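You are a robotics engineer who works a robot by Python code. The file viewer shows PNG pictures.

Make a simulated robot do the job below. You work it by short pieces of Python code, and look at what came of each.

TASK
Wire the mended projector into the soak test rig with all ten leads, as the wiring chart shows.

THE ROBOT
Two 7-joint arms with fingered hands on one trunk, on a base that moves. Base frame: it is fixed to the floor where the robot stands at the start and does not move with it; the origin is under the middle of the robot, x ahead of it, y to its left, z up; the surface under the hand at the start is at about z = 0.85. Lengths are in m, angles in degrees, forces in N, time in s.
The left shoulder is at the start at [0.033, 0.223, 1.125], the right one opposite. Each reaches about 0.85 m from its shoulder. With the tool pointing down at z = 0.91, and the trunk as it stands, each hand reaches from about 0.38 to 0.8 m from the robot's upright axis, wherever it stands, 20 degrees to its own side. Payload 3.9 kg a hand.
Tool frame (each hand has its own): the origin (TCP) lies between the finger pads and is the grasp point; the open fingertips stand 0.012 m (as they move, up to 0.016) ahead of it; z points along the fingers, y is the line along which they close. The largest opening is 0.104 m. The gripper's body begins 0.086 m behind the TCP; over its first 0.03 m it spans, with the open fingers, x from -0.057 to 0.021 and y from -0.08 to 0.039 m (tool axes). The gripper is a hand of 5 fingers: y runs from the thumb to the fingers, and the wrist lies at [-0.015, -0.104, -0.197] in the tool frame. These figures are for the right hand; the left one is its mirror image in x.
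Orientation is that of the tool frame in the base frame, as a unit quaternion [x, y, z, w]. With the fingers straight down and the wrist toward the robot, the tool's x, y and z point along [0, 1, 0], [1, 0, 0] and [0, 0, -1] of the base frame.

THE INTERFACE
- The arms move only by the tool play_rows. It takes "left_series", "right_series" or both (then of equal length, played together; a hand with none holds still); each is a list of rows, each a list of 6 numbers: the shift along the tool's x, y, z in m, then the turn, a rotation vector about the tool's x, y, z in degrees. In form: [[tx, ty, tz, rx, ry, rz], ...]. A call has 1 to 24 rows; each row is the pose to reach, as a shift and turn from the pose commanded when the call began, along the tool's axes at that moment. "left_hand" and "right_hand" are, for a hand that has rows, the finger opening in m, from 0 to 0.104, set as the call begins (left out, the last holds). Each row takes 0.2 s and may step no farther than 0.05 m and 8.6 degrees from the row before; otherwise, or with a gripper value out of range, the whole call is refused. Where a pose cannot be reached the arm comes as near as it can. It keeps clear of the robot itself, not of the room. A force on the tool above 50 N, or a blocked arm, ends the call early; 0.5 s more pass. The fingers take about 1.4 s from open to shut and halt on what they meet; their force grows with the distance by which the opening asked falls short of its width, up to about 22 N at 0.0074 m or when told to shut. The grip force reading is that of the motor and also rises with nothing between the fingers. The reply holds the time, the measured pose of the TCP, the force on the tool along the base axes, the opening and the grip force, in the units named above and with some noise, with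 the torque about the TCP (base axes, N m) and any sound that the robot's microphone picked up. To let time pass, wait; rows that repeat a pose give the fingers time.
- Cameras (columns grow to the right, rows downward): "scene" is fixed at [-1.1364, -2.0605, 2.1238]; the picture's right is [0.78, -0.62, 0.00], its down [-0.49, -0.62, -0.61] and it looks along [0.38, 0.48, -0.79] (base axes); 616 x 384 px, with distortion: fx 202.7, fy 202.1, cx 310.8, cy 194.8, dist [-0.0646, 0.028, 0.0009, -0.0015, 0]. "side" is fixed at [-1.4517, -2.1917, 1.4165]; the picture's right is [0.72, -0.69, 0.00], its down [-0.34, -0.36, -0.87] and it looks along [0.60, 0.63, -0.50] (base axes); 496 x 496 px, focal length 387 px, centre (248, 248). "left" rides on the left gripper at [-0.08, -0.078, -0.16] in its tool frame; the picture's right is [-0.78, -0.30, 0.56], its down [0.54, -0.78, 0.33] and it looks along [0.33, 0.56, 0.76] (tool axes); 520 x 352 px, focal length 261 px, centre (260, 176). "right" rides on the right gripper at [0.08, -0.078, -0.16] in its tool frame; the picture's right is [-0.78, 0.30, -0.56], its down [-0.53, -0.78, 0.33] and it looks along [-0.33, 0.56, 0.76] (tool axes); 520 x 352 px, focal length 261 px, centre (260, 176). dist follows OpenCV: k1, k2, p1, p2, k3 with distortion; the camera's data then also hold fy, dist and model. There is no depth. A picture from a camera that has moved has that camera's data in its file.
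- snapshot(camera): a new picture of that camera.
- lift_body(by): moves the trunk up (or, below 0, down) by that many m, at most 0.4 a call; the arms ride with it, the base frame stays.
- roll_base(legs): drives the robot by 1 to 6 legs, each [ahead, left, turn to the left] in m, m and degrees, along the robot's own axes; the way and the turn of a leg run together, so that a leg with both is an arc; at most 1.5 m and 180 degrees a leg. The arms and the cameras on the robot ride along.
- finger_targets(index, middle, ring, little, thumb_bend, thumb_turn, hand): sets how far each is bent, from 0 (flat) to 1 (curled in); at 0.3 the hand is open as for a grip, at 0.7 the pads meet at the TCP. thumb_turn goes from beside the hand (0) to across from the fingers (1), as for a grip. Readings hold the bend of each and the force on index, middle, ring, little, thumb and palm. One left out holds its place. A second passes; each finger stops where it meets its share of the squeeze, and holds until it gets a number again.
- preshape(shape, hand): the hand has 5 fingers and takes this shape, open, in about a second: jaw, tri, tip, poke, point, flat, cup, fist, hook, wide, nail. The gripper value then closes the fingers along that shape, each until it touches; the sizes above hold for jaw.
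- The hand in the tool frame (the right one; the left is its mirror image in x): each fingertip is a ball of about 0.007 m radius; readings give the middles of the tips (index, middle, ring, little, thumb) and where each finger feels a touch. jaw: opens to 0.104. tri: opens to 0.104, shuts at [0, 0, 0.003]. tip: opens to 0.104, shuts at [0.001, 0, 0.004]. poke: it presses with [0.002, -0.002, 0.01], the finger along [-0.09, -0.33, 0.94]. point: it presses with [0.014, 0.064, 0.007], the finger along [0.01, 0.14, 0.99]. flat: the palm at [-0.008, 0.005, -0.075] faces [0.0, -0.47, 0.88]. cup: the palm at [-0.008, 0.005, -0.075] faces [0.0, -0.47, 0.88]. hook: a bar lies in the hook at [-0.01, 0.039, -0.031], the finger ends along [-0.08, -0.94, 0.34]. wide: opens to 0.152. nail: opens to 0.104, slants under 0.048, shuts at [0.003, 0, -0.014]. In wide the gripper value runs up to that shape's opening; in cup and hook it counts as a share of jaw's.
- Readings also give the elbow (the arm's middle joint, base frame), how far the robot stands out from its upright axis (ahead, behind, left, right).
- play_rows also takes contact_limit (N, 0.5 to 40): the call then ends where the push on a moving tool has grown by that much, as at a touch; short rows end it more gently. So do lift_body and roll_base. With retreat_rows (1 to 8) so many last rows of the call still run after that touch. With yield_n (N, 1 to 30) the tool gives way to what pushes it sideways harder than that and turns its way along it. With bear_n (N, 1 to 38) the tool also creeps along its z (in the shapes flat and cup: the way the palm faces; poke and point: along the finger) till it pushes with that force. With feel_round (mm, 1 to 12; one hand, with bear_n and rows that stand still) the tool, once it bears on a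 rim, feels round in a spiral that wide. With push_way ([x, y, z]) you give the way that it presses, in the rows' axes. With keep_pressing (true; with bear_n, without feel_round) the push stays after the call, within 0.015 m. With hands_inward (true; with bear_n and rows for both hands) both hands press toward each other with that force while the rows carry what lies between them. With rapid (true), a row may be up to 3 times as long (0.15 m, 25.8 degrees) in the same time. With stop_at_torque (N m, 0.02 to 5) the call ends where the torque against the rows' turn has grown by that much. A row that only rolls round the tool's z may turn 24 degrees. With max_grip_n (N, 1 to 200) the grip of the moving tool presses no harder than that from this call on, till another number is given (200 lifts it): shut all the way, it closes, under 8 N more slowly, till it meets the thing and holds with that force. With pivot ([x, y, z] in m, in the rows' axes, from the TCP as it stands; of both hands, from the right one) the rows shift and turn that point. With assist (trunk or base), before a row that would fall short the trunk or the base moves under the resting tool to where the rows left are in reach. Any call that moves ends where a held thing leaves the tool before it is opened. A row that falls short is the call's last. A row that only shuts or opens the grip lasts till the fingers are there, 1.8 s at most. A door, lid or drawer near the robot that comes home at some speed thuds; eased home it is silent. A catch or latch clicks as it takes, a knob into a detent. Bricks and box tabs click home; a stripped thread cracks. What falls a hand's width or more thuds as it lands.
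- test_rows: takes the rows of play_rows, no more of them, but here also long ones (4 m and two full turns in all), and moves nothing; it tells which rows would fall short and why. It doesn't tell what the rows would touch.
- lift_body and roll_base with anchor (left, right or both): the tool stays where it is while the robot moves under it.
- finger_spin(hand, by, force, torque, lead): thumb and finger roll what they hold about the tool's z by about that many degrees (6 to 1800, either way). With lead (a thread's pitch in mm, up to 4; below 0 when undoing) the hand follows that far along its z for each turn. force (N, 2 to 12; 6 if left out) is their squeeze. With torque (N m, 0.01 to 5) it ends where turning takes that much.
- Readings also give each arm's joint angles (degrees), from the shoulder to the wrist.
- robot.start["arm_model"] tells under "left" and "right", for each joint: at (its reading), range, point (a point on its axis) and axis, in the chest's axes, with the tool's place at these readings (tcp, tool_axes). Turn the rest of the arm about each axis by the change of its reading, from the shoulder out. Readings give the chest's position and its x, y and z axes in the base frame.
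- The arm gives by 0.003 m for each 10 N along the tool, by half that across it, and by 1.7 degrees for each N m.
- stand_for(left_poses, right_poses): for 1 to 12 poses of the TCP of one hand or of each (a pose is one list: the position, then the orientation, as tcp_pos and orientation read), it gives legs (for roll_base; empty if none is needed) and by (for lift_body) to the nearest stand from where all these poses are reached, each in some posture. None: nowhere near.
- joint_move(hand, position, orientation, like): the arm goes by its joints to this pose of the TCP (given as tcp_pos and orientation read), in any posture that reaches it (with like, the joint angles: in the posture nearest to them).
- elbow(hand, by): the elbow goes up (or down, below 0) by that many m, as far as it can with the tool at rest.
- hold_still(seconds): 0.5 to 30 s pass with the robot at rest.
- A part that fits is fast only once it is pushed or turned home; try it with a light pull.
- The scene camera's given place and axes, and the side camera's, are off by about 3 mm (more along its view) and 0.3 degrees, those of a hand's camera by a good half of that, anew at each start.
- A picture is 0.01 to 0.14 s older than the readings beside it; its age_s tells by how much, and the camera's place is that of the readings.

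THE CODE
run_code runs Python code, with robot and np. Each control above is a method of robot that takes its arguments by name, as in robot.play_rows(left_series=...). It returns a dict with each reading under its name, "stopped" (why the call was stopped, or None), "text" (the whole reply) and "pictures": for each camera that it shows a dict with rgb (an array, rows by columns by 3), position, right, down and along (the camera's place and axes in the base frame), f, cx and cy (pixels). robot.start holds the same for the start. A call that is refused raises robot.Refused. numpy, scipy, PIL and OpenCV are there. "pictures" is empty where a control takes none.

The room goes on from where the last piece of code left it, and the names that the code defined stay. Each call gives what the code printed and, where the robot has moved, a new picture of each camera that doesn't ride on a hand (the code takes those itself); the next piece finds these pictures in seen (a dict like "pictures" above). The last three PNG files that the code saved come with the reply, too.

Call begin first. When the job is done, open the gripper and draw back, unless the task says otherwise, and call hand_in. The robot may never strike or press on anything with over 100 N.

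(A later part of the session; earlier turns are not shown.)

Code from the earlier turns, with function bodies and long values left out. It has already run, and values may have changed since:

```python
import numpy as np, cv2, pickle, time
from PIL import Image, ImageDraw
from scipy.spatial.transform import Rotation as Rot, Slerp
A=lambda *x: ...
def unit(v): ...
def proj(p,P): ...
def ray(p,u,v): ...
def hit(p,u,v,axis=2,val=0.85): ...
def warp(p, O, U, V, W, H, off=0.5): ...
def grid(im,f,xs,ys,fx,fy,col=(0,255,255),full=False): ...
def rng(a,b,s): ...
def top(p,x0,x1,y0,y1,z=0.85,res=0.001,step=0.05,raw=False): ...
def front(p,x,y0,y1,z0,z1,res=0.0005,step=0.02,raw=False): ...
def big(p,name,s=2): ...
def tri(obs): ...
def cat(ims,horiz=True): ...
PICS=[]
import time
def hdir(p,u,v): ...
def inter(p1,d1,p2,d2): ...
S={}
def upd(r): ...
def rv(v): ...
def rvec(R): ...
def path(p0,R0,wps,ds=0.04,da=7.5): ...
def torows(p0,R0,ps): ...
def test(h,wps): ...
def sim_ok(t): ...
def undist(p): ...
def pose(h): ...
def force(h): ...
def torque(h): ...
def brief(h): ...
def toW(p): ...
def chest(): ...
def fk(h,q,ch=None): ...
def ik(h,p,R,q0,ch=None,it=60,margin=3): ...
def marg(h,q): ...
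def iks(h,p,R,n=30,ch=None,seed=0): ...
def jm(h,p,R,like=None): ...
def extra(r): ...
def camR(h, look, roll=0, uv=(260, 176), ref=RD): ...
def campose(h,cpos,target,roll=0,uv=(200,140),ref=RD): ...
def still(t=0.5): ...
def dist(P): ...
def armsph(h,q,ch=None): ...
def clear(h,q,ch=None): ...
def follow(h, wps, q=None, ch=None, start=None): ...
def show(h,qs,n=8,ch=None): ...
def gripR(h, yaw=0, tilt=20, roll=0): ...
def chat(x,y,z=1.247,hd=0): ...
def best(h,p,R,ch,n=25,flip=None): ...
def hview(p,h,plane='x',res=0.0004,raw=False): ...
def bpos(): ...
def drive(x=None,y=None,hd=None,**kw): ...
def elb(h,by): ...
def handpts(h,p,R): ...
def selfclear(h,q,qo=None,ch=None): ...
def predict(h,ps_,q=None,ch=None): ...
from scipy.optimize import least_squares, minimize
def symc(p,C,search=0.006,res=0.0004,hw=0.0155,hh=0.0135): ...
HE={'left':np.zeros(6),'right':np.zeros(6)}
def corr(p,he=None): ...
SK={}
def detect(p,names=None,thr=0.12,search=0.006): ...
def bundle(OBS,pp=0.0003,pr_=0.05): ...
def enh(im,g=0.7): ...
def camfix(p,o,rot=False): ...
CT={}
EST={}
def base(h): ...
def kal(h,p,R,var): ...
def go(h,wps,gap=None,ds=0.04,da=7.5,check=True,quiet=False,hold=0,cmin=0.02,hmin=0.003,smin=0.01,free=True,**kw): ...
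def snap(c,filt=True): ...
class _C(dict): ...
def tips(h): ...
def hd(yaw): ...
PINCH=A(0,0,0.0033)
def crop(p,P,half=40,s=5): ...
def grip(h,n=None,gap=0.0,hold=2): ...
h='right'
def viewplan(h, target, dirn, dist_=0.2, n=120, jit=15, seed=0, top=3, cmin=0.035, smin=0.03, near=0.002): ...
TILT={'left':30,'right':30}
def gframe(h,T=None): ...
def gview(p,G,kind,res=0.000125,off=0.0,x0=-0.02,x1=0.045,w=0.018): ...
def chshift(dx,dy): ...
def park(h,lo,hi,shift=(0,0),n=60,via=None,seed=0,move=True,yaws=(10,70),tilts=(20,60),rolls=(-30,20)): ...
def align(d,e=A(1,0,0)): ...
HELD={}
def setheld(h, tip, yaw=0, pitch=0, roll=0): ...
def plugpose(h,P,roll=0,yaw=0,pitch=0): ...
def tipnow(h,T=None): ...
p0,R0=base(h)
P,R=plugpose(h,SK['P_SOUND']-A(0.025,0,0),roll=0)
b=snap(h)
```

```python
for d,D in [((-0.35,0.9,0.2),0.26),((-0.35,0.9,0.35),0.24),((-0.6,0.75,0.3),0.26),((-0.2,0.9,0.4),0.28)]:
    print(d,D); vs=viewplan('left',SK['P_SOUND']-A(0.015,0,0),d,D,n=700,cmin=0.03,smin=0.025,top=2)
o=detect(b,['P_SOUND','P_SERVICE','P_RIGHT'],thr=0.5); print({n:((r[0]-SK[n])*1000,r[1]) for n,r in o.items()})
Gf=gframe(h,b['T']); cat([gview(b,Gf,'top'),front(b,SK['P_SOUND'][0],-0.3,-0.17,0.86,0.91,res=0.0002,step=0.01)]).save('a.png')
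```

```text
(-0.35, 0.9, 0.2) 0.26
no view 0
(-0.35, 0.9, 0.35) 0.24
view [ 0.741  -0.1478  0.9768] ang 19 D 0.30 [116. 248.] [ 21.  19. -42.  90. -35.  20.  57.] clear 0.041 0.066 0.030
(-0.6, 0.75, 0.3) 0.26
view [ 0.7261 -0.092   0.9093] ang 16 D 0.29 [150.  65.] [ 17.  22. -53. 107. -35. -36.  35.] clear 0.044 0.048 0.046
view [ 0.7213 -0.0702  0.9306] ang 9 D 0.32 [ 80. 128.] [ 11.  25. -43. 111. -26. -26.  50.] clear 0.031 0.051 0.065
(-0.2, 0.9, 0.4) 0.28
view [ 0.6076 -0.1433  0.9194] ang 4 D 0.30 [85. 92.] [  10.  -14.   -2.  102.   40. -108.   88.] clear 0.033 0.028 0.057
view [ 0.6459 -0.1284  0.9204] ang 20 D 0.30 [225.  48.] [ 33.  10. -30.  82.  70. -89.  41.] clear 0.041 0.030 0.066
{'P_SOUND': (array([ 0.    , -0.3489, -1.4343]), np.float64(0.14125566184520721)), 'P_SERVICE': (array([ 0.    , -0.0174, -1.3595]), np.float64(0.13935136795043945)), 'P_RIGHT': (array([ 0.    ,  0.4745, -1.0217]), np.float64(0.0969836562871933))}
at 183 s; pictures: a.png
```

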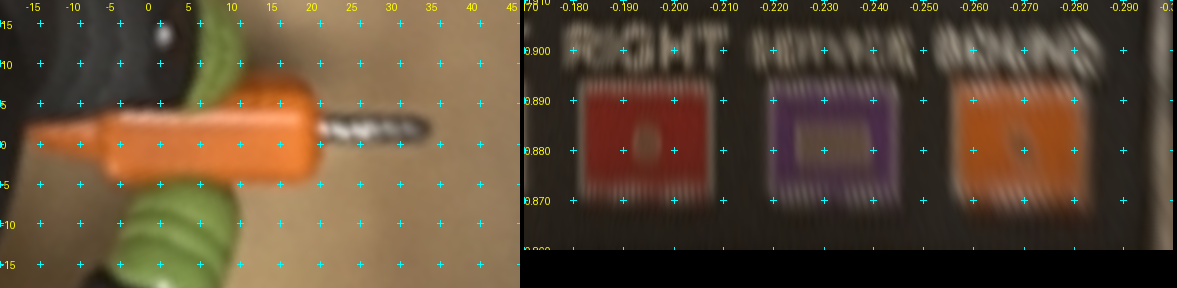

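```python
lib18=r'''
def occl(h,cam,target):
    P,r=armsph(h,A(S[h+'_joint angles'])); p,R=base(h); P2,r2=handpts(h,p,R); P=np.r_[P,P2[2:]]; r=np.r_[r,r2[2:]]
    d=A(target)-cam; L=np.linalg.norm(d); d/=L; t=np.clip((P-cam)@d,0,L)
    return (np.linalg.norm(P-cam-t[:,None]*d,axis=1)-r).min()
def viewplan(h,target,dirn,dist_=(0.17,0.32),n=1500,jit=22,seed=0,top=3,cmin=0.03,smin=0.025,near=0.002,zmin=0.905,wel=12):
    g=np.random.default_rng(seed); p0,R0=base(h); q0=A(S[h+'_joint angles']); C=[]; o='left' if h=='right' else 'right'
    for i in range(n):
        d=rv(g.normal(0,jit/1.5,3))@unit(dirn); D=g.uniform(*dist_)
        uv=[(g.uniform(50,190),g.uniform(45,300)),(g.uniform(150,420),g.uniform(40,85))][g.random()<0.3]
        cam=A(target)+d*D
        if cam[2]<0.915 or d[0]>-0.15: continue
        P,R=campose(h,cam,target,roll=g.uniform(-130,130),uv=uv,ref=R0)
        hp,r=handpts(h,P,R)
        if (dist(hp)-r).min()<0.025 or (hp[:,2]-r).min()<zmin or occl(o,cam,target)<0.008: continue
        q,e=ik(h,P,R,q0,it=25)
        if e>1e-3 or marg(h,q)<4 or clear(h,q)<cmin or selfclear(h,q)<smin: continue
        el=np.degrees(np.arcsin(d[2])); ang=np.degrees(np.arccos(np.clip(d@unit(dirn),-1,1)))
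        C.append((ang/30+abs(el)/wel+D/0.06+near*np.abs(q-q0).sum()-min(marg(h,q),20)/30,P,R,q,el,D,uv,cam))
    C.sort(key=lambda c:c[0]); out=[]
    for c in C[:15]:
        for via in ([],[(A(p0[0],p0[1],max(p0[2],1.02)),R0),(c[1]+A(-0.02,0.04 if h=='left' else -0.04,0.05),c[2])]):
            w=via+[(c[1],c[2])]
            q,cm,hm,sm,em=predict(h,path(p0,R0,w))
            if cm>min(cmin-0.008,clear(h,q0)-0.002) and hm>0.015 and sm>smin-0.012 and em<2e-3:
                out.append(w); print('view',c[1].round(3),'cam',c[7].round(3),'el %.0f D %.2f'%c[4:6],np.round(c[6]),q.round(0),'clear %.3f %.3f %.3f'%(cm,hm,sm)); break
        if len(out)>=top: break
    if not out: print('no view',len(C))
    return out
def view(h,*a,**k):
    for w in viewplan(h,*a,**k):
        try: go(h,w); still(); return snap(h)
        except RuntimeError: pass
    raise RuntimeError('no view')
'''
open('lib18.py','w').write(lib18); exec(lib18)
t=time.time(); a=view('left',SK['P_SOUND']-A(0.012,0,0),(-0.5,0.8,0.2),n=3000); print(time.time()-t)
cat([a['rgb'],crop(a,SK['P_SOUND']-A(0.025,0,0),40,6)]).save('a.png')
```

```text
view [ 0.804 -0.142  1.003] cam [ 0.672 -0.023  0.923] el 9 D 0.26 [101.  69.] [ 27.  12. -32.  84. -69.  34.  33.] clear 0.030 0.048 0.036
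view [ 0.777 -0.065  0.979] cam [0.606 0.005 0.916] el 6 D 0.32 [62. 81.] [ 13.  16. -24.  93. -58.  25.  43.] clear 0.035 0.041 0.078
view [ 0.766 -0.1    0.987] cam [ 0.605 -0.006  0.929] el 9 D 0.31 [ 60. 170.] [ 18.  16. -28.  88. -49.  33.  47.] clear 0.035 0.047 0.061
left tcp [ 0.8051 -0.1412  1.0018] F [ 0.4 -0.   0.8] gap 0.005 gf 0.1 ff [0.0, 0.1, 0.0, 0.1, 0.0, 0.0] elb [0.42 0.19 0.97] q [27.5, 13.0, -33.4, 84.0, -67.9, 33.2, 33.0] stop: None
12.289278745651245
at 189 s; pictures: scene, side, a.png
```

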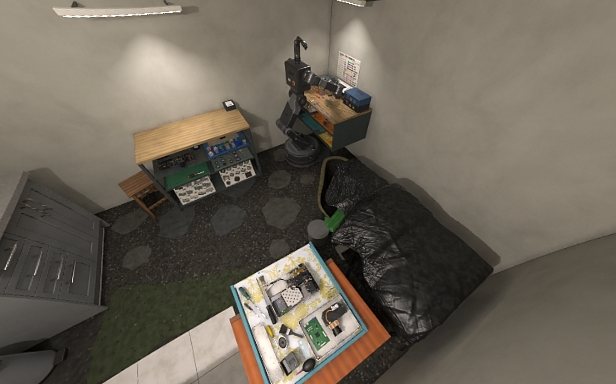

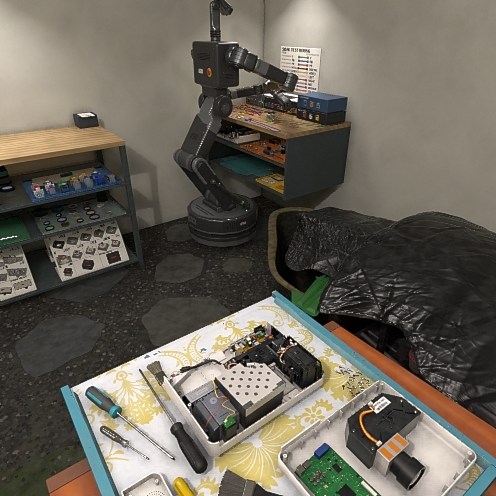

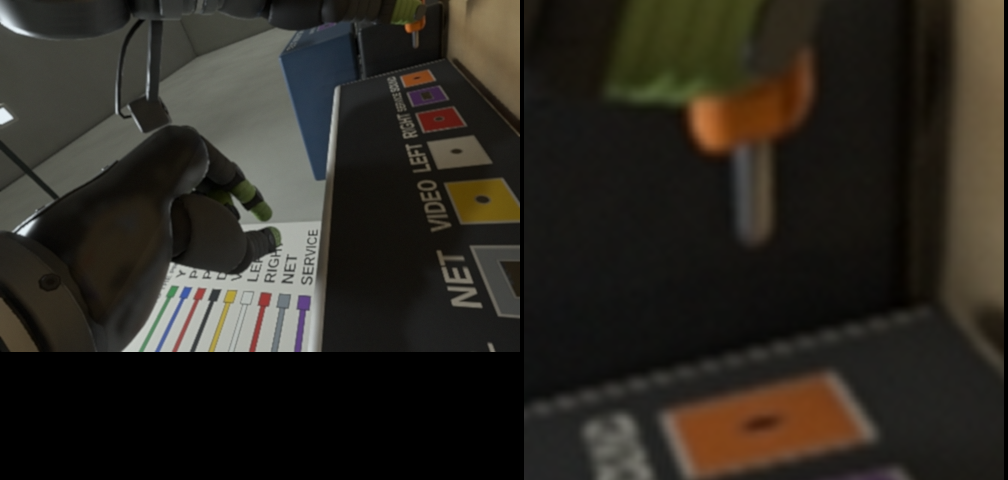

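```python
lib19=r'''
def neigh(s,k=2):
    ns=[n for n in SK if n[0]==s[0] or (s[0] in 'DT' and n[0] in 'DT')]
    return sorted(ns,key=lambda n:np.linalg.norm(SK[n]-SK[s]))[:2*k+1]
USED=set()
def fixcam(p,s,thr=0.2,names=None):
    o={}
    for n in names or neigh(s):
        if n in USED: continue
        r=symc(p,SK[n],0.004)
        if r and r[1]<thr: o[n]=r
    if not o: print('  no fix',p['cam']); return p
    def f(x):
        q=dict(p); q['position']=p['position']+x
        return np.r_[np.concatenate([(proj(q,SK[n])[0]-r[2])/((0.12 if n==s else 0.3)*(1+r[1]*5)) for n,r in o.items()]),x/0.001]
    r=least_squares(f,np.zeros(3),x_scale=1e-3,loss='soft_l1'); q=dict(p); q['position']=p['position']+r.x; q['fix']=r.x
    if 'T' in p: q['T']=(p['T'][0]+r.x,p['T'][1])
    print('  fix',p['cam'],(r.x*1000).round(1),[n[2:] for n in o]); return q
def sview(p,s,kind,res=0.0001,x0=-0.055,x1=0.008,w=0.014,axis=None):
    P=SK[s]
    if kind=='top': O=P+A(x0,w,0); V=A(0,-res,0)
    else: O=P+A(x0,0,w); V=A(0,0,-res)
    im=np.asarray(enh(warp(p,O,A(res,0,0),V,int((x1-x0)/res),int(2*w/res)),0.8))
    im=grid(im,'%d',rng(x0*1000,x1*1000,5),rng(-w*1000,w*1000,5),lambda a:(a/1000-x0)/res,lambda b:(w-b/1000)/res)
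    if axis is not None:
        d=ImageDraw.Draw(im)
        for Q in axis:
            k=2 if kind=='top' else 1; c=p['position']; X=c+(Q-c)*(P[k]-c[k])/(Q[k]-c[k])-P
            u,v=(X[0]-x0)/res,(w-X[3-k])/res; d.ellipse([u-3,v-3,u+3,v+3],outline=(255,0,255))
    return im
LOOK={}
def look(h,s,name='a.png',other=True,**kw):
    o='left' if h=='right' else 'right'
    b=fixcam(snap(h),s); a=fixcam(snap(o),s) if other else None
    LOOK.update(h=h,s=s,a=a,b=b)
    T=b['T']; t=tipnow(h,T); d=T[1]@HELD[h][1][:,0]; ax=[t-d*k for k in (0,0.01,0.02,0.04)]
    print('  predicted tip',((t-SK[s])*1000).round(1),'dir',d.round(3))
    ims=[sview(b,s,'top',axis=ax,**kw)]+([sview(a,s,'side',axis=ax,**kw)] if other else [])
    cat(ims).save(name)
def measure(top_,side_,roll=None):
    # each: [(x,lat) of tip, (x,lat) of a point further back], mm, as read in the two views
    h,s,a,b=[LOOK[k] for k in 'hsab']; P=SK[s]
    tp=[P+A(x,y,0)/1000 for x,y in top_]; sp=[P+A(x,0,z)/1000 for x,z in side_]
    n1=unit(np.cross(tp[0]-b['position'],tp[1]-b['position'])); n2=unit(np.cross(sp[0]-a['position'],sp[1]-a['position']))
    d=unit(np.cross(n1,n2)); d*=np.sign(d[0])
    r=unit(tp[0]-b['position']); t=b['position']+r*((a['position']-b['position'])@n2)/(r@n2)
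    Pt,Rt=b['T']; Q=Rt@HELD[h][1]; Q=align(Q[:,0],d)@Q
    if roll is not None: Q=rv(d*roll)@Q
    HELD[h]=(Rt.T@(t-Pt),Rt.T@Q)
    LOOK['off']=Pt-base(h)[0]; LOOK['Roff']=Rt@base(h)[1].T
    print('  tip',((t-P)*1000).round(2),'yaw %.1f pitch %.1f'%(np.degrees(d[1]),np.degrees(d[2])),'in grip',(gripR(h,0,TILT[h])@HELD[h][0]*1000).round(1),'off',(LOOK['off']*1000).round(1))
'''
open('lib19.py','w').write(lib19); exec(lib19)
P,R=plugpose(h,SK['P_SOUND']-A(0.012,0,0),roll=0); go(h,(P,R)); still()
look(h,'P_SOUND')
```

```text
right tcp [ 0.7267 -0.2671  0.8913] F [ 0.1  0.1 -0.5] gap 0.0038 gf 10.0 ff [10.1, 0.1, 0.1, 0.0, 10.1, 0.0] elb [ 0.54 -0.45  1.12] q [64.4, 26.8, -90.9, 99.8, 33.4, -113.3, 171.1] stop: None
  fix right [ 0.6  0.  -1.3] ['SOUND', 'RIGHT']
  fix left [ 0.2 -0.1 -0.4] ['SOUND', 'SERVICE', 'RIGHT', 'LEFT']
  predicted tip [-11.9   0.8  -0.6] dir [ 1.     0.005 -0.001]
at 191 s; pictures: scene, side, a.png
```

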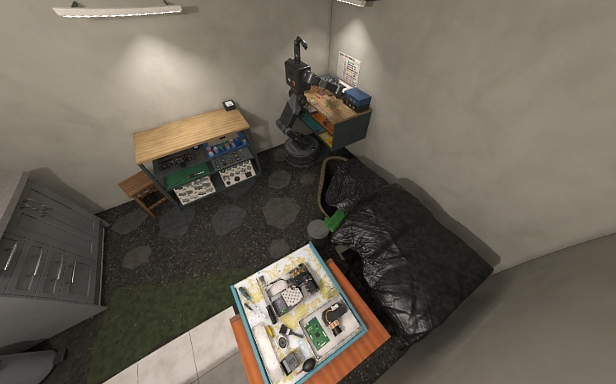

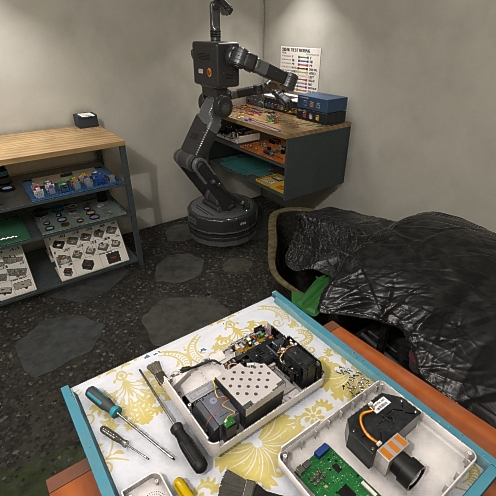

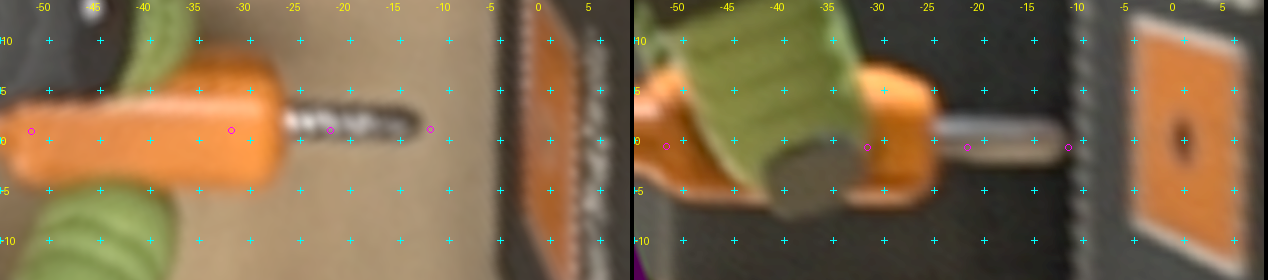

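```python
measure([(-12.8,1.6),(-26.7,1.9)],[(-11.4,-0.2),(-24.6,0.15)])
lib20=r'''
def aim(h,s,x,dy=0,dz=0,roll=0):
    # pose that puts the tip at socket+(x,dy,dz) mm, using the offset seen in the last look
    P,R=plugpose(h,SK[s]+A(x,dy,dz)/1000,roll=roll)
    return P-LOOK.get('off',0),LOOK.get('Roff',np.eye(3)).T@R
def rel(h,s,read=True):
    P,R=pose(h) if read else base(h)
    return ((P+LOOK.get('off',0)+LOOK.get('Roff',np.eye(3))@R@HELD[h][0]-SK[s])*1000).round(1)
'''
open('lib20.py','w').write(lib20); exec(lib20)
s='P_SOUND'
go(h,aim(h,s,-10)); go(h,aim(h,s,-4)); still(); look(h,s)
```

```text
tip [-12.81   1.63   0.08] yaw -2.0 pitch -1.8 in grip [34.   0.4 -4.1] off [ 0.5  0.2 -1.1]
right tcp [ 0.7302 -0.2689  0.8907] F [-0.8  0.8  0.5] gap 0.0038 gf 10.0 ff [10.2, 0.1, 0.0, 0.1, 10.1, 0.0] elb [ 0.54 -0.45  1.11] q [64.4, 27.5, -92.1, 100.6, 31.1, -112.1, 171.0] stop: None
right tcp [ 0.7359 -0.2695  0.8897] F [0.1 0.4 0.1] gap 0.0038 gf 9.8 ff [10.1, 0.0, 0.0, 0.1, 10.1, 0.1] elb [ 0.54 -0.45  1.12] q [64.6, 27.3, -92.0, 99.3, 31.0, -111.3, 170.2] stop: None
  fix right [ 1.  -0.5 -0. ] ['SERVICE', 'RIGHT']
  fix left [ 0.6 -0.3 -0.2] ['SOUND', 'SERVICE', 'RIGHT', 'LEFT']
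  predicted tip [-3.6 -0.5  1. ] dir [ 1.    -0.007 -0.002]
at 192 s; pictures: scene, side, a.png
```

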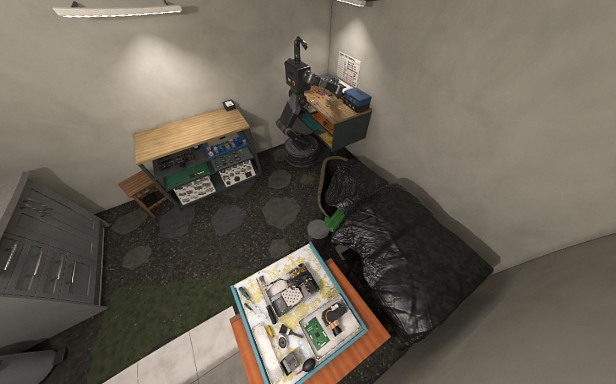

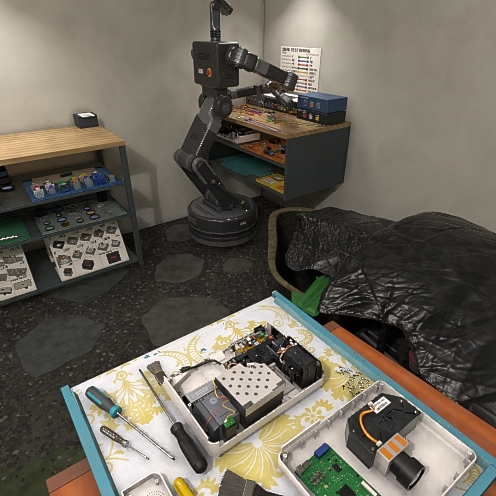

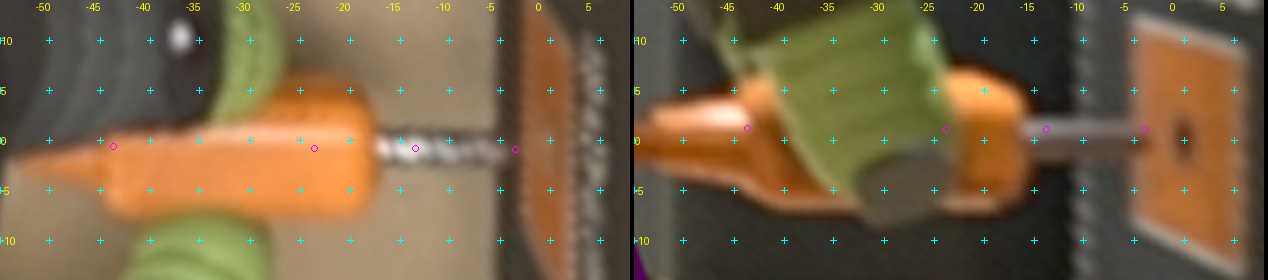

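```python
measure([(-4,-1.1),(-53,-2.0)],[(-3.2,-0.2),(-55,0.3)])
go(h,aim(h,s,-5),quiet=True); go(h,aim(h,s,-2.5),quiet=True); print(rel(h,s))
r=go(h,aim(h,s,15),ds=0.001,contact_limit=4,check=False,free=False); still(); brief(h); print(rel(h,s)); look(h,s)
```

```text
tip [-3.92 -1.27 -0.39] yaw 0.9 pitch -0.4 in grip [33.8 -0.3 -5.4] off [ 0.9 -0.2 -0. ]
[-1.7 -0.1 -0.1]
  >> stopped in row 12 (right hand): the force on the tool changed by as much as was asked; the commanded pose now lies on the row's line, as far along as the tool got
right tcp [ 0.7463 -0.2681  0.8883] F [ 0.  -0.1  0.4] gap 0.0042 gf 22.1 ff [22.0, 0.1, 0.0, 0.0, 21.5, 0.0] elb [ 0.54 -0.44  1.12] q [64.3, 26.4, -91.1, 97.1, 30.6, -110.6, 170.2] stop: stopped in row 12 (right hand): the force on the tool changed by as much as was asked; the commanded pose now lies on the row's line, as far along as the tool got
right tcp [ 0.7466 -0.2672  0.89  ] F [ 0.6  0.1 -1. ] gap 0.0052 gf 10.0 ff [11.1, 0.0, 0.1, 0.0, 10.7, 0.1] elb [ 0.54 -0.44  1.12] q [64.4, 26.4, -91.0, 97.1, 30.7, -110.7, 170.1] stop: None
[6.6 0.7 0.1]
  no fix right
  fix left [0.4 0.1 0.1] ['SERVICE', 'RIGHT', 'LEFT']
  predicted tip [ 5.4  0.6 -0.5] dir [ 1.    -0.002  0.005]
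at 197 s; pictures: scene, side, a.png
```

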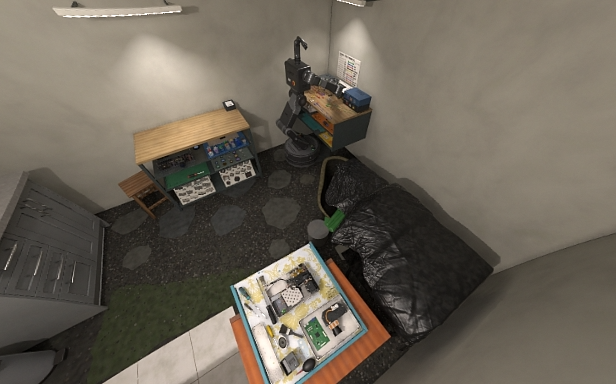

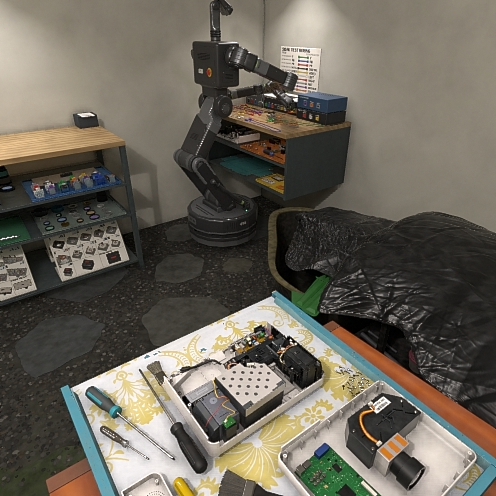

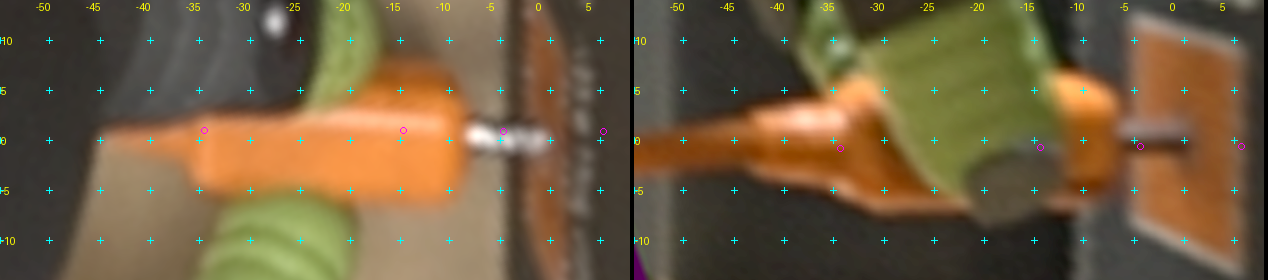

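```python
def push(h,s,steps,fmax=18,d=0.0015):
    for i in range(steps):
        P,R=base(h)
        r=go(h,(P+A(d,0,0),R),check=False,free=False,quiet=True,hold=2)
        F=force(h); print(i,'cmd',rel(h,s,False),'read',rel(h,s),'F',F.round(1),'T',torque(h).round(2),'gf',S[h+'_gripper_force'])
        if -F[0]>fmax or r['stopped']: break
push(h,s,9,fmax=14); look(h,s)
```

```text
0 cmd [ 7.8  0.1 -0.8] read [ 6.6  0.2 -0. ] F [-1.3 -0.2  0.5] T [ 0.   -0.01  0.  ] gf 10.1
1 cmd [ 9.3  0.1 -0.8] read [ 9.1 -0.1 -0.2] F [-2.1 -0.3  0.6] T [-0.02 -0.05  0.02] gf 10.2
2 cmd [10.8  0.1 -0.8] read [ 9.4 -0.3 -0.4] F [ 0.   0.  -0.4] T [0.01 0.01 0.03] gf 9.8
3 cmd [12.3  0.1 -0.8] read [ 9.5 -0.7 -0.1] F [-3.1 -1.1  0.4] T [-0.02 -0.01 -0.02] gf 21.8
4 cmd [13.8  0.1 -0.8] read [ 9.9 -0.5 -0.1] F [-5.7 -0.6  0.7] T [0.02 0.02 0.02] gf 21.6
5 cmd [15.3  0.1 -0.8] read [10.7 -0.4 -0.3] F [-7.3 -1.6  1.8] T [-0.02 -0.01 -0.02] gf 22.1
6 cmd [16.8  0.1 -0.8] read [12.3  0.7 -0.6] F [-8.9 -0.7  1. ] T [-0.01  0.04  0.03] gf 21.9
7 cmd [18.3  0.1 -0.8] read [12.9  0.8 -0.3] F [-10.3  -1.1   2.3] T [-0.01  0.03 -0.01] gf 22.2
8 cmd [13.3  0.9 -0.2] read [13.3  0.9 -0.2] F [-10.5  -1.2   1.6] T [0.04 0.   0.02] gf 21.6
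  no fix right
  fix left [-0.8 -0.3  0.4] ['SERVICE', 'RIGHT', 'LEFT']
  predicted tip [12.4  1.4 -0.3] dir [ 1.    -0.001 -0.   ]
at 204 s; pictures: scene, side, a.png
```

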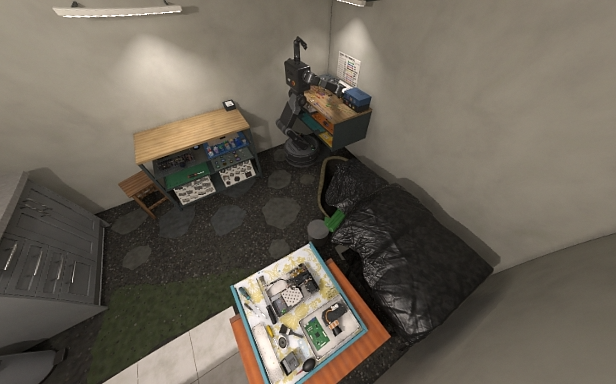

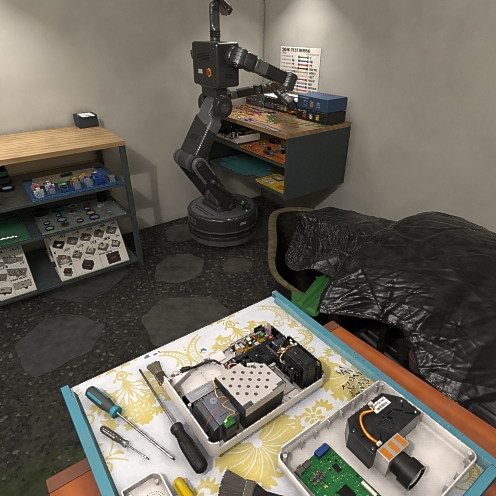

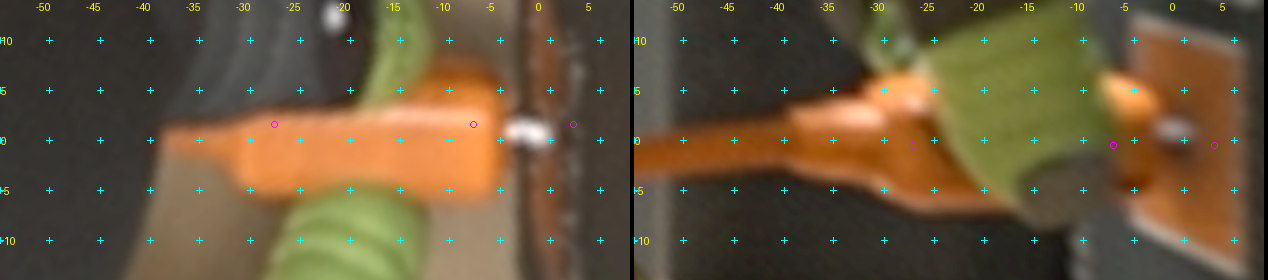

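```python
lib21=r'''
LOOSE=set()
def base(h):
    p,R=pose(h)
    if h in EST:
        e=EST[h]
        if h in LOOSE or (np.linalg.norm(e[0]-p)<0.006 and np.linalg.norm(rvec(e[1]@R.T))<2): return e[0],e[1]
    EST[h]=[p,R,0.7**2]; return p,R
def push(h,s,steps,fmax=18,d=0.0015):
    LOOSE.add(h)
    for i in range(steps):
        P,R=base(h)
        r=go(h,(P+A(d,0,0),R),check=False,free=False,quiet=True,hold=2)
        F=force(h); print(i,'cmd',rel(h,s,False),'read',rel(h,s),'F',F.round(1),'gf',S[h+'_gripper_force'],'tipx',S[h+'_fingertips'][0][0],S[h+'_fingertips'][4][0])
        if -F[0]>fmax or r['stopped']: break
def snap(c,filt=True):
    r=robot.snapshot(camera=c); p=toW(r['pictures'][c])
    p['cam']=c; p['base']=bpos()
    if c in HE:
        p=corr(p); base(c)
        B=np.array([p['right'],p['down'],p['along']]).T
        Rt=Rot.from_matrix([B@CT[c][1].T,pose(c)[1]]).mean().as_matrix(); Pt=p['position']-Rt@CT[c][0]
        if filt and c not in LOOSE:
            if np.linalg.norm(Pt-EST[c][0])<0.005: kal(c,Pt,None,1.1**2)
            Pt=0.75*EST[c][0]+0.125*(Pt+pose(c)[0])
        else: Pt=(Pt+pose(c)[0])/2
        p['position']=Pt+Rt@CT[c][0]; p['right'],p['down'],p['along']=(Rt@CT[c][1]).T; p['T']=(Pt,Rt)
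    p['L']=pose('left'); p['Rr']=pose('right')
    PICS.append(p); p['id']=len(PICS)-1
    return p
'''
open('lib21.py','w').write(lib21); exec(lib21)
LOOSE.add(h); EST[h][0]=aim(h,s,19.8,0.1,-0.8)[0]
push(h,s,4,fmax=17); look(h,s)
```

```text
>> heard: snap
0 cmd [21.3  0.  -0.8] read [16.2  1.1  0.7] F [-8.1 -1.7  0.9] gf 21.9 tipx 0.0005 0.0007
1 cmd [22.8  0.  -0.8] read [16.6  1.3  0.7] F [-9.  -1.4  0.2] gf 22.5 tipx 0.0005 0.0007
2 cmd [24.3  0.  -0.8] read [17.1  0.  -1. ] F [-13.2  -0.3   0. ] gf 22.8 tipx 0.0005 0.0007
3 cmd [25.8  0.  -0.8] read [17.4  0.1 -1. ] F [-15.6  -1.9   0.3] gf 22.3 tipx 0.0005 0.0009
  fix right [ 3.2 -4.7  0.5] ['SOUND']
  fix left [-1.2 -0.4  0.8] ['SERVICE', 'RIGHT', 'LEFT']
  predicted tip [19.2 -3.2  0.2] dir [ 1.    -0.001 -0.003]
at 207 s; pictures: scene, side, a.png
```

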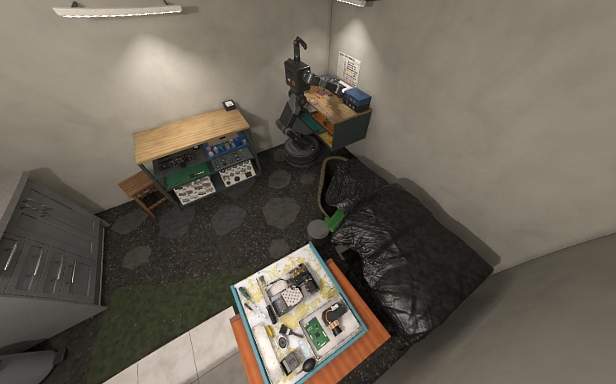

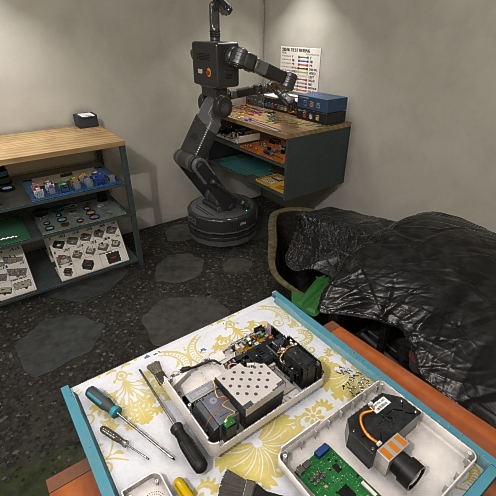

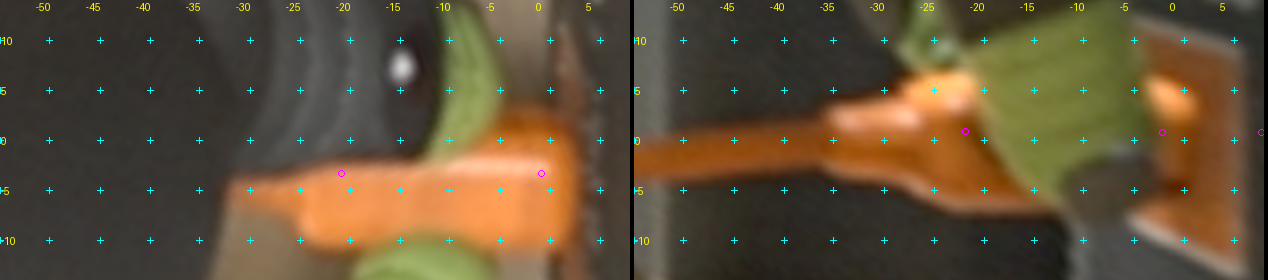

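```python
lib22=r'''
def release(h,gap,lift=0.045,back=0.02):
    LOOSE.add(h)
    for i in range(4):
        still(); F=force(h)
        if abs(F[0])<1.5: break
        P,R=base(h); go(h,(P+A(F[0]*0.00048,0,0),R),check=False,free=False,quiet=True,hold=1)
    print('eased',F.round(1))
    grip(h,None,gap=gap,hold=3)
    LOOSE.discard(h); P,R=base(h)
    go(h,[(P+A(-0.003,0,0.012),R),(P+A(-back,0,lift),R)],ds=0.006,check=False,contact_limit=6)
    HELD.pop(h,None)
'''
open('lib22.py','w').write(lib22); exec(lib22)
release(h,0.018); USED.add(s); still()
a=snap('left'); b=snap('right')
cat([cat([sview(b,s,'top'),sview(fixcam(a,s),s,'side')]),cat([a['rgb'],b['rgb']])],False).save('a.png')
```

```text
eased [-0.9 -0.6 -1.8]
right tcp [ 0.7547 -0.2675  0.8906] F [-0.3  0.6 -0.6] gap 0.021 gf 0.1 ff [0.1, 0.0, 0.0, 0.0, 0.0, 0.0] elb [ 0.54 -0.44  1.11] q [64.3, 25.9, -90.2, 95.2, 30.3, -109.8, 168.4] stop: None
right tcp [ 0.7344 -0.2683  0.9343] F [ 0.6 -0.6 -0.5] gap 0.021 gf 0.1 ff [0.0, 0.0, 0.0, 0.0, 0.0, 0.0] elb [ 0.55 -0.45  1.15] q [70.1, 28.2, -91.9, 103.8, 36.9, -115.1, 172.0] stop: None
  fix left [ 0.3  0.3 -0. ] ['SERVICE', 'RIGHT', 'LEFT']
at 215 s; pictures: scene, side, a.png
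```

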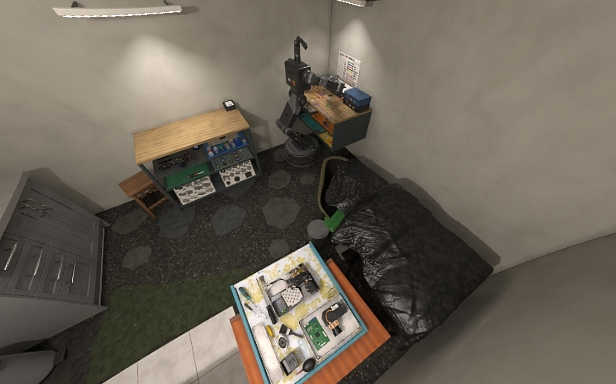

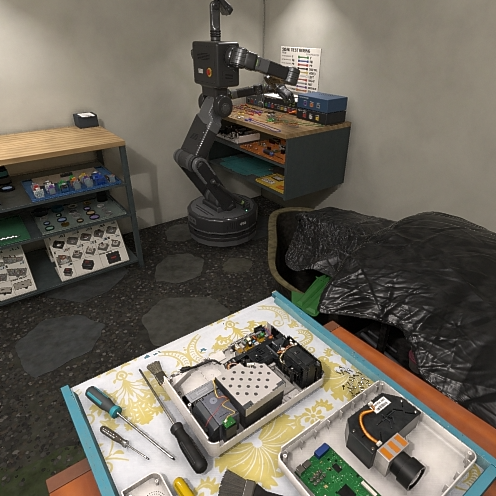

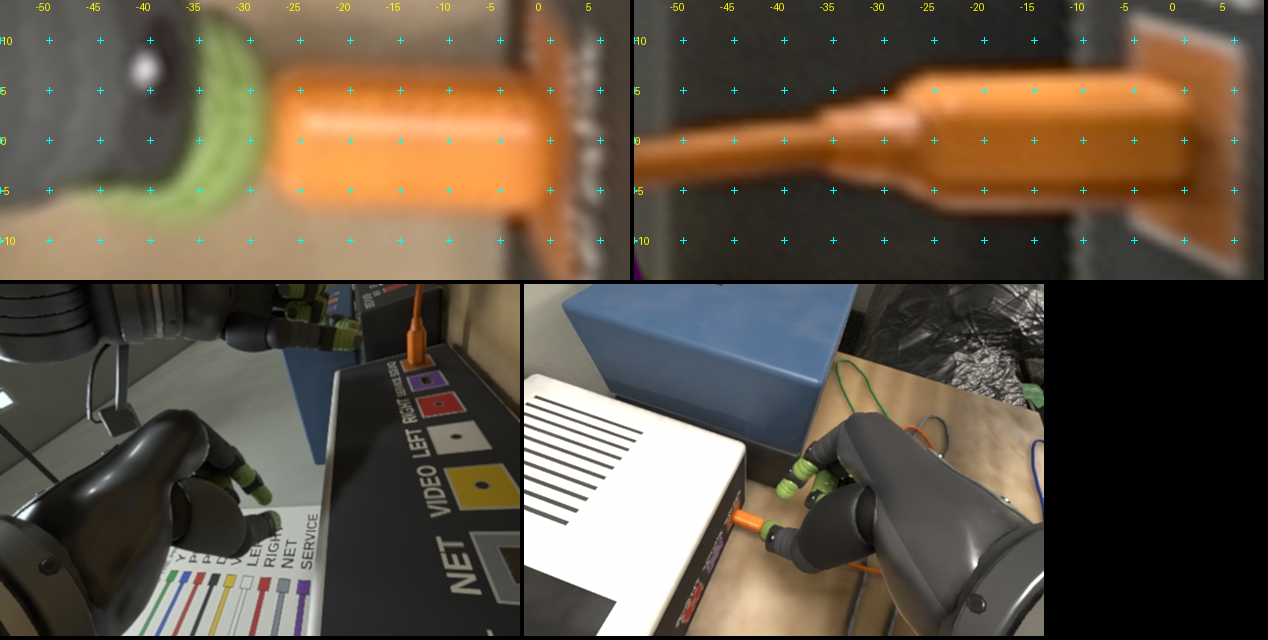

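```python
p0,R0=base('left')
park('left',(0.6,0.0,1.0),(0.72,0.12,1.12),shift=(-0.08,-0.1),via=[(p0+A(-0.03,0.07,0.05),None)],yaws=(20,80),tilts=(30,80),rolls=(-60,0))
go('right',[(A(0.69,-0.29,0.98),gripR(h,20,35)),(A(0.66,-0.33,1.1),gripR(h,60,35))])
drive(0.16,-0.22)
Pq=A(0.56,-0.42,1.13); Rq=gripR('right',60,30)
qs=[q for q in best('right',Pq,Rq,None,30,1) if q[2]<-70]; show('right',qs,3); brief('left'); brief('right')
```

```text
park 0.066 [0.7033 0.0297 1.0169] [-10.  17. -12. 117. -27.   3.  79.]
left tcp [0.7032 0.0299 1.0184] F [ 0.5 -0.5  0.1] gap 0.005 gf 0.1 ff [0.0, 0.1, 0.0, 0.0, 0.1, 0.1] elb [0.22 0.22 0.94] q [-9.6, 17.0, -11.9, 116.5, -24.1, 2.7, 76.3] stop: None
right tcp [ 0.6589 -0.3305  1.1007] F [-0.6 -0.8  0.3] gap 0.0212 gf 0.1 ff [0.0, 0.0, 0.1, 0.0, 0.0, 0.0] elb [ 0.34 -0.64  1.25] q [90.6, 80.7, -88.4, 140.6, 49.0, -64.3, 112.5] stop: None
base [ 0.1583 -0.2201  1.05  ] None [0.475, 0.327, 0.378, 0.61]
left tcp [ 0.6148 -0.0943  1.0197] F [-0.3 -0.2  0.1] gap 0.005 gf 0.0 ff [0.0, 0.0, 0.0, 0.0, 0.0, 0.0] elb [0.13 0.09 0.94] q [-9.4, 16.9, -12.0, 116.5, -24.0, 2.4, 76.3] stop: None
right tcp [ 0.57   -0.452   1.1015] F [-0.2 -0.1 -0.7] gap 0.0212 gf 0.0 ff [0.0, 0.0, 0.0, 0.0, 0.0, 0.1] elb [ 0.25 -0.76  1.25] q [90.5, 80.8, -88.4, 140.6, 49.0, -64.3, 112.6] stop: None
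at 226 s; pictures: scene, side
```

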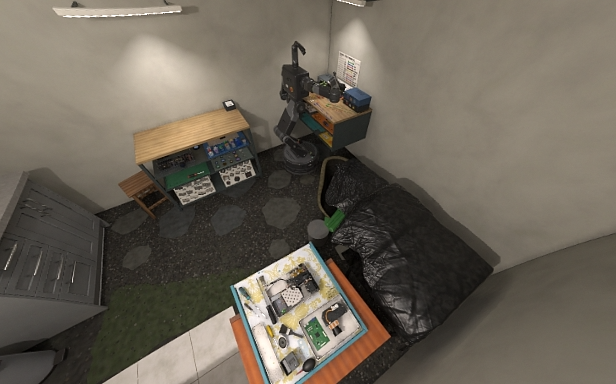

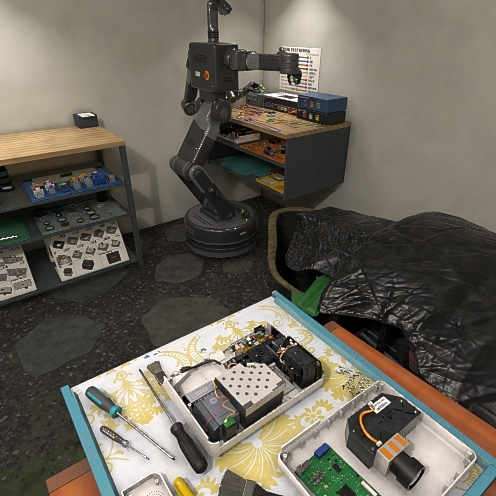

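```python
drive(0.08,-0.22)
Pq=A(0.55,-0.42,1.13); Rq=gripR('right',60,30)
qs=[q for q in best('right',Pq,Rq,None,30,1) if q[2]<-70]; show('right',qs,3)
jm('right',Pq,Rq,like=qs[0])
go('right',(A(0.56,-0.25,1.0),gripR('right',90,30))); still()
b=snap('right'); top(b,0.36,0.8,-0.45,0.1,z=0.856,res=0.0006).save('a.png')
```

```text
base [ 0.0828 -0.2165  0.85  ] None [0.475, 0.327, 0.378, 0.61]
[  95.   65.  -86.  128. -124.   73.  -71.] marg 16 clear 0.270 elb [ 0.26 -0.73  1.26]
[  97.   65.  -88.  128. -124.   73.  -71.] marg 16 clear 0.270 elb [ 0.26 -0.73  1.27]
[ 119.   63. -113.  128. -122.   64.  -64.] marg 16 clear 0.270 elb [ 0.25 -0.72  1.32]
right tcp [ 0.5501 -0.4208  1.1307] F [ 0.2  0.6 -0.4] gap 0.0212 gf 0.1 ff [0.1, 0.0, 0.0, 0.0, 0.0, 0.0] elb [ 0.26 -0.73  1.26] q [95.0, 64.9, -84.7, 128.3, -123.7, 74.3, -71.2] stop: None
right tcp [ 0.5593 -0.2473  0.9968] F [-0.9  0.2  0. ] gap 0.0212 gf 0.1 ff [0.0, 0.0, 0.0, 0.0, 0.1, 0.0] elb [ 0.35 -0.64  1.19] q [79.1, 42.2, -91.9, 114.2, -137.4, 52.3, -82.0] stop: None
at 235 s; pictures: scene, side, a.png
```

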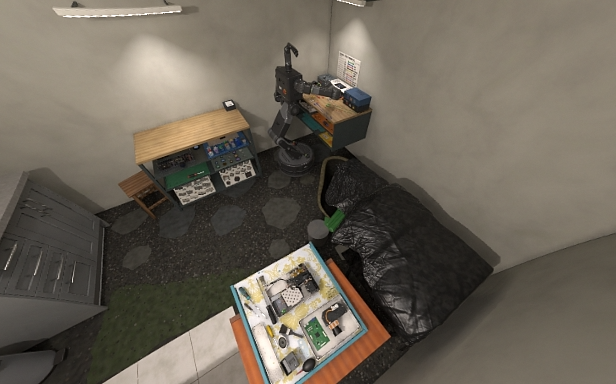

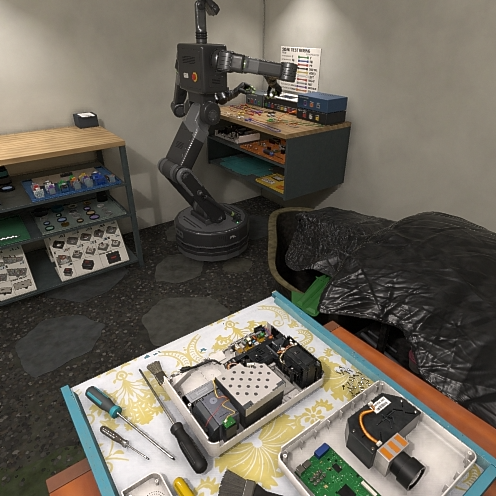

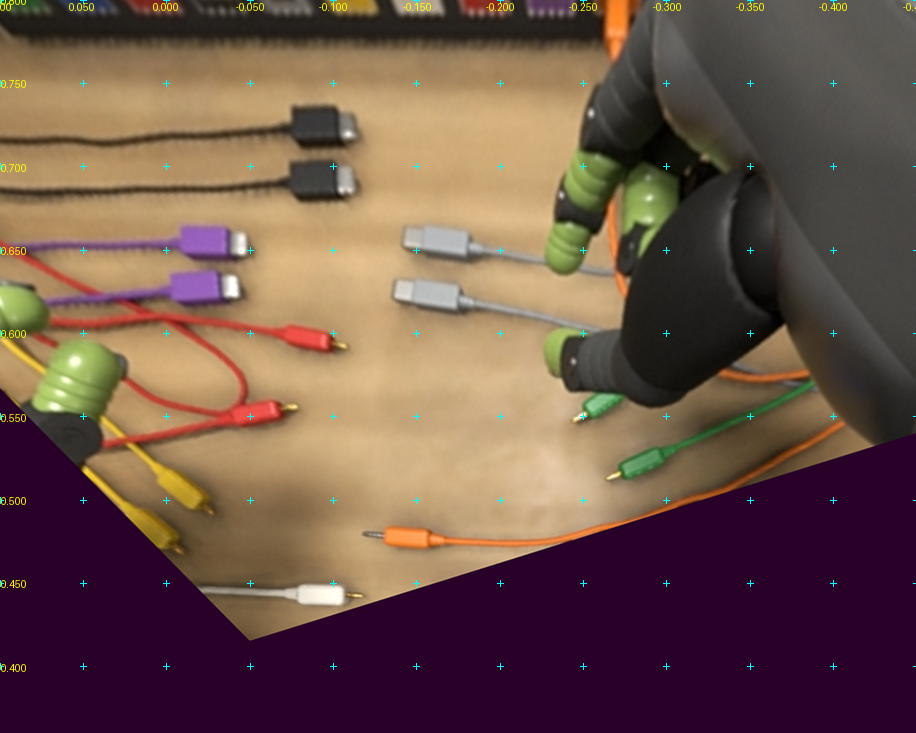

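```python
lib23=r'''
ZT=0.850
# body L,W,H, tongue L,W,H (m)
DIM={'jack':(0.0265,0.011,0.011,0.013,0.0035,0.0035),'rca':(0.0265,0.012,0.012,0.0095,0.0032,0.0032),
     'net':(0.027,0.016,0.013,0.012,0.012,0.008),'usb':(0.028,0.018,0.010,0.010,0.012,0.0045),'hdmi':(0.028,0.020,0.011,0.009,0.014,0.0045)}
def rbox(x0,x1,W,H,r):
    P=[]
    for sx,x in ((-1,x0+r),(1,x1-r)):
        for sy in(-1,1):
            for sz in(-1,1):
                c=A(x,sy*(W/2-r),sz*(H/2-r))
                for d in ((1,0,0),(0,1,0),(0,0,1),(.707,.707,0),(0,.707,.707),(.707,0,.707),(.577,.577,.577)): P.append(c+r*A(d)*A(sx,sy,sz))
    return np.array(P)
def parts(kind,dims=None):
    L,W,H,l,w,hh=dims or DIM[kind]   # origin: middle of the body's front face
    return [rbox(-L,0,W,H,0.002),rbox(0,l,w,hh,min(w,hh)*0.4),rbox(-L-0.008,-L,0.0055,0.0055,0.002)]
def fitplug(p,kind,F0,yaw0,name='a.png',freedim=False,res=0.0002,ret=False,col=None):
    H=DIM[kind][2]; z=ZT+H/2; C=A(F0[0],F0[1],z)-hd(yaw0)*0.011; n=int(0.036/res)
    O=C+A(n*res,n*res,0); im=warp(p,O,A(0,-res,0),A(-res,0,0),2*n,2*n)
    f=cv2.GaussianBlur(im.astype('f4'),(0,0),1)+6; chn=f/f.sum(2,keepdims=True)
    wood=np.median(chn.reshape(-1,3),0); 
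    c0=np.median(chn[n-8:n+8,n-8:n+8].reshape(-1,3),0) if col is None else col
    ax=c0-wood; t=((chn-wood)@ax)/(ax@ax); off=np.linalg.norm(chn-wood-t[...,None]*ax,axis=2)/np.linalg.norm(ax)
    m=np.clip(t*1.25,0,1)*np.clip(2-2*off/np.maximum(t,0.6),0,1)
    cam=p['position']
    def polys(x):
        dims=None
        if freedim: dims=(DIM[kind][0]+x[3]/1000,DIM[kind][1]+x[4]/1000)+DIM[kind][2:]
        out=[]
        for Q in parts(kind,dims):
            Q=Q@rv([0,0,yaw0+x[2]]).T+A(F0[0]+x[0]/1000,F0[1]+x[1]/1000,z)
            Q=cam+(Q-cam)*((z-cam[2])/(Q[:,2]-cam[2]))[:,None]
            out.append(cv2.convexHull(np.c_[(O[1]-Q[:,1])/res,(O[0]-Q[:,0])/res].astype('f4'))[:,0])
        return out
    use=[0,1,2] if kind=='net' else [0,2]
    def cost(x):
        M=np.zeros((2*n,2*n),'u1'); ps_=polys(x)
        for i in use: cv2.fillConvexPoly(M,np.round(ps_[i]*16).astype('i4'),255,cv2.LINE_AA,4)
        return -((M/255.)*(m-0.5)).sum()*res*res*1e6
    k=5 if freedim else 3; bestr=None
    x0=min(([a,b,c]+[0]*(k-3) for a in(-4,0,4) for b in(-4,0,4) for c in(-10,0,10)),key=cost)
    for it in range(2):
        r=minimize(cost,x0,method='Nelder-Mead',options=dict(xatol=0.03,fatol=0.02,initial_simplex=A(x0)+np.r_[np.zeros((1,k)),np.diag([1.5,1.5,4,1,1][:k])])); x0=r.x
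    F=A(F0[0]+r.x[0]/1000,F0[1]+r.x[1]/1000,z); yaw=yaw0+r.x[2]
    o=np.asarray(enh(im)).copy()
    for q in polys(r.x): cv2.polylines(o,[np.round(q*16).astype('i4')],True,(255,0,255),1,cv2.LINE_AA,4)
    print('  plug front',F,'yaw %.1f score %.0f'%(yaw,-r.fun),r.x[3:].round(1))
    im=cat([o,(np.dstack([m]*3)*255).astype('u1')]) if freedim else Image.fromarray(o)
    if name: im.save(name)
    return F,yaw,im
def hover(h,kind,F,yaw,gap=None,up=0.035,back=0.05,**kw):
    R=gripR(h,yaw,TILT[h]); P=A(F[0],F[1],0.8625+up)-hd(yaw)*back
    p0,R0=base(h); w=[(P+A(0,0,0.04),R),(P,R)] if np.linalg.norm((p0-P)[:2])>0.05 else [(P,R)]
    go(h,w,gap=gap or DIM[kind][1]+0.010); still()
    return fitplug(snap(h),kind,F,yaw,**kw)
def pick(h,kind,F,yaw,at=0.0185,lift=0.04,gap=None,press=0.0005):
    R=gripR(h,yaw,TILT[h]); G=A(F[0],F[1],0)-hd(yaw)*at-R@PINCH; G[2]=0.8625
    go(h,[(G+A(0,0,0.025),R),(G+A(0,0,0.006),R)],ds=0.012,quiet=True,gap=gap,contact_limit=5); still(); c0=snap(h)
    if S['stopped'] or base(h)[0][2]>0.872: raise RuntimeError('early touch')
    r=go(h,(G-A(0,0,0.004),R),ds=0.001,contact_limit=2.5,check=False,quiet=True)
    P=base(h)[0]
    if P[2]>0.8655: raise RuntimeError('touch too high')
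    LOOSE.add(h); go(h,(P-A(0,0,press),None),check=False,free=False,quiet=True)
    grip(h,6); grip(h,22); c1=snap(h); LOOSE.discard(h)
    go(h,(G+A(0,0,lift),R),ds=0.008); still(); c2=snap(h)
    setheld(h,((at+DIM[kind][3])*1000+1.7,0,-(0.8622-ZT-DIM[kind][2]/2)*1000)); KIND[h]=kind
    return cat([crop(c,c['T'][0]+hd(yaw)*0.008,36,4) for c in (c0,c1,c2)])
KIND={}
'''
open('lib23.py','w').write(lib23); exec(lib23)
F,yaw,im=hover('right','jack',(0.479,-0.131),86,freedim=True)
```

```text
NOT MOVED: right hand would fall short: row 5 (row 5: joint 5 at its end (1 is at the shoulder); short by 0.007 m and 0.0 degrees; another posture of the arm reaches the last pose; with assist the robot looks for a place from which the rows are in reach)
Traceback (most recent call last):
  File "code55", line 72, in <module>
    F,yaw,im=hover('right','jack',(0.479,-0.131),86,freedim=True)
             ~~~~~^^^^^^^^^^^^^^^^^^^^^^^^^^^^^^^^^^^^^^^^^^^^^^^
RuntimeError: unreachable
at 235 s; pictures: scene, side
```

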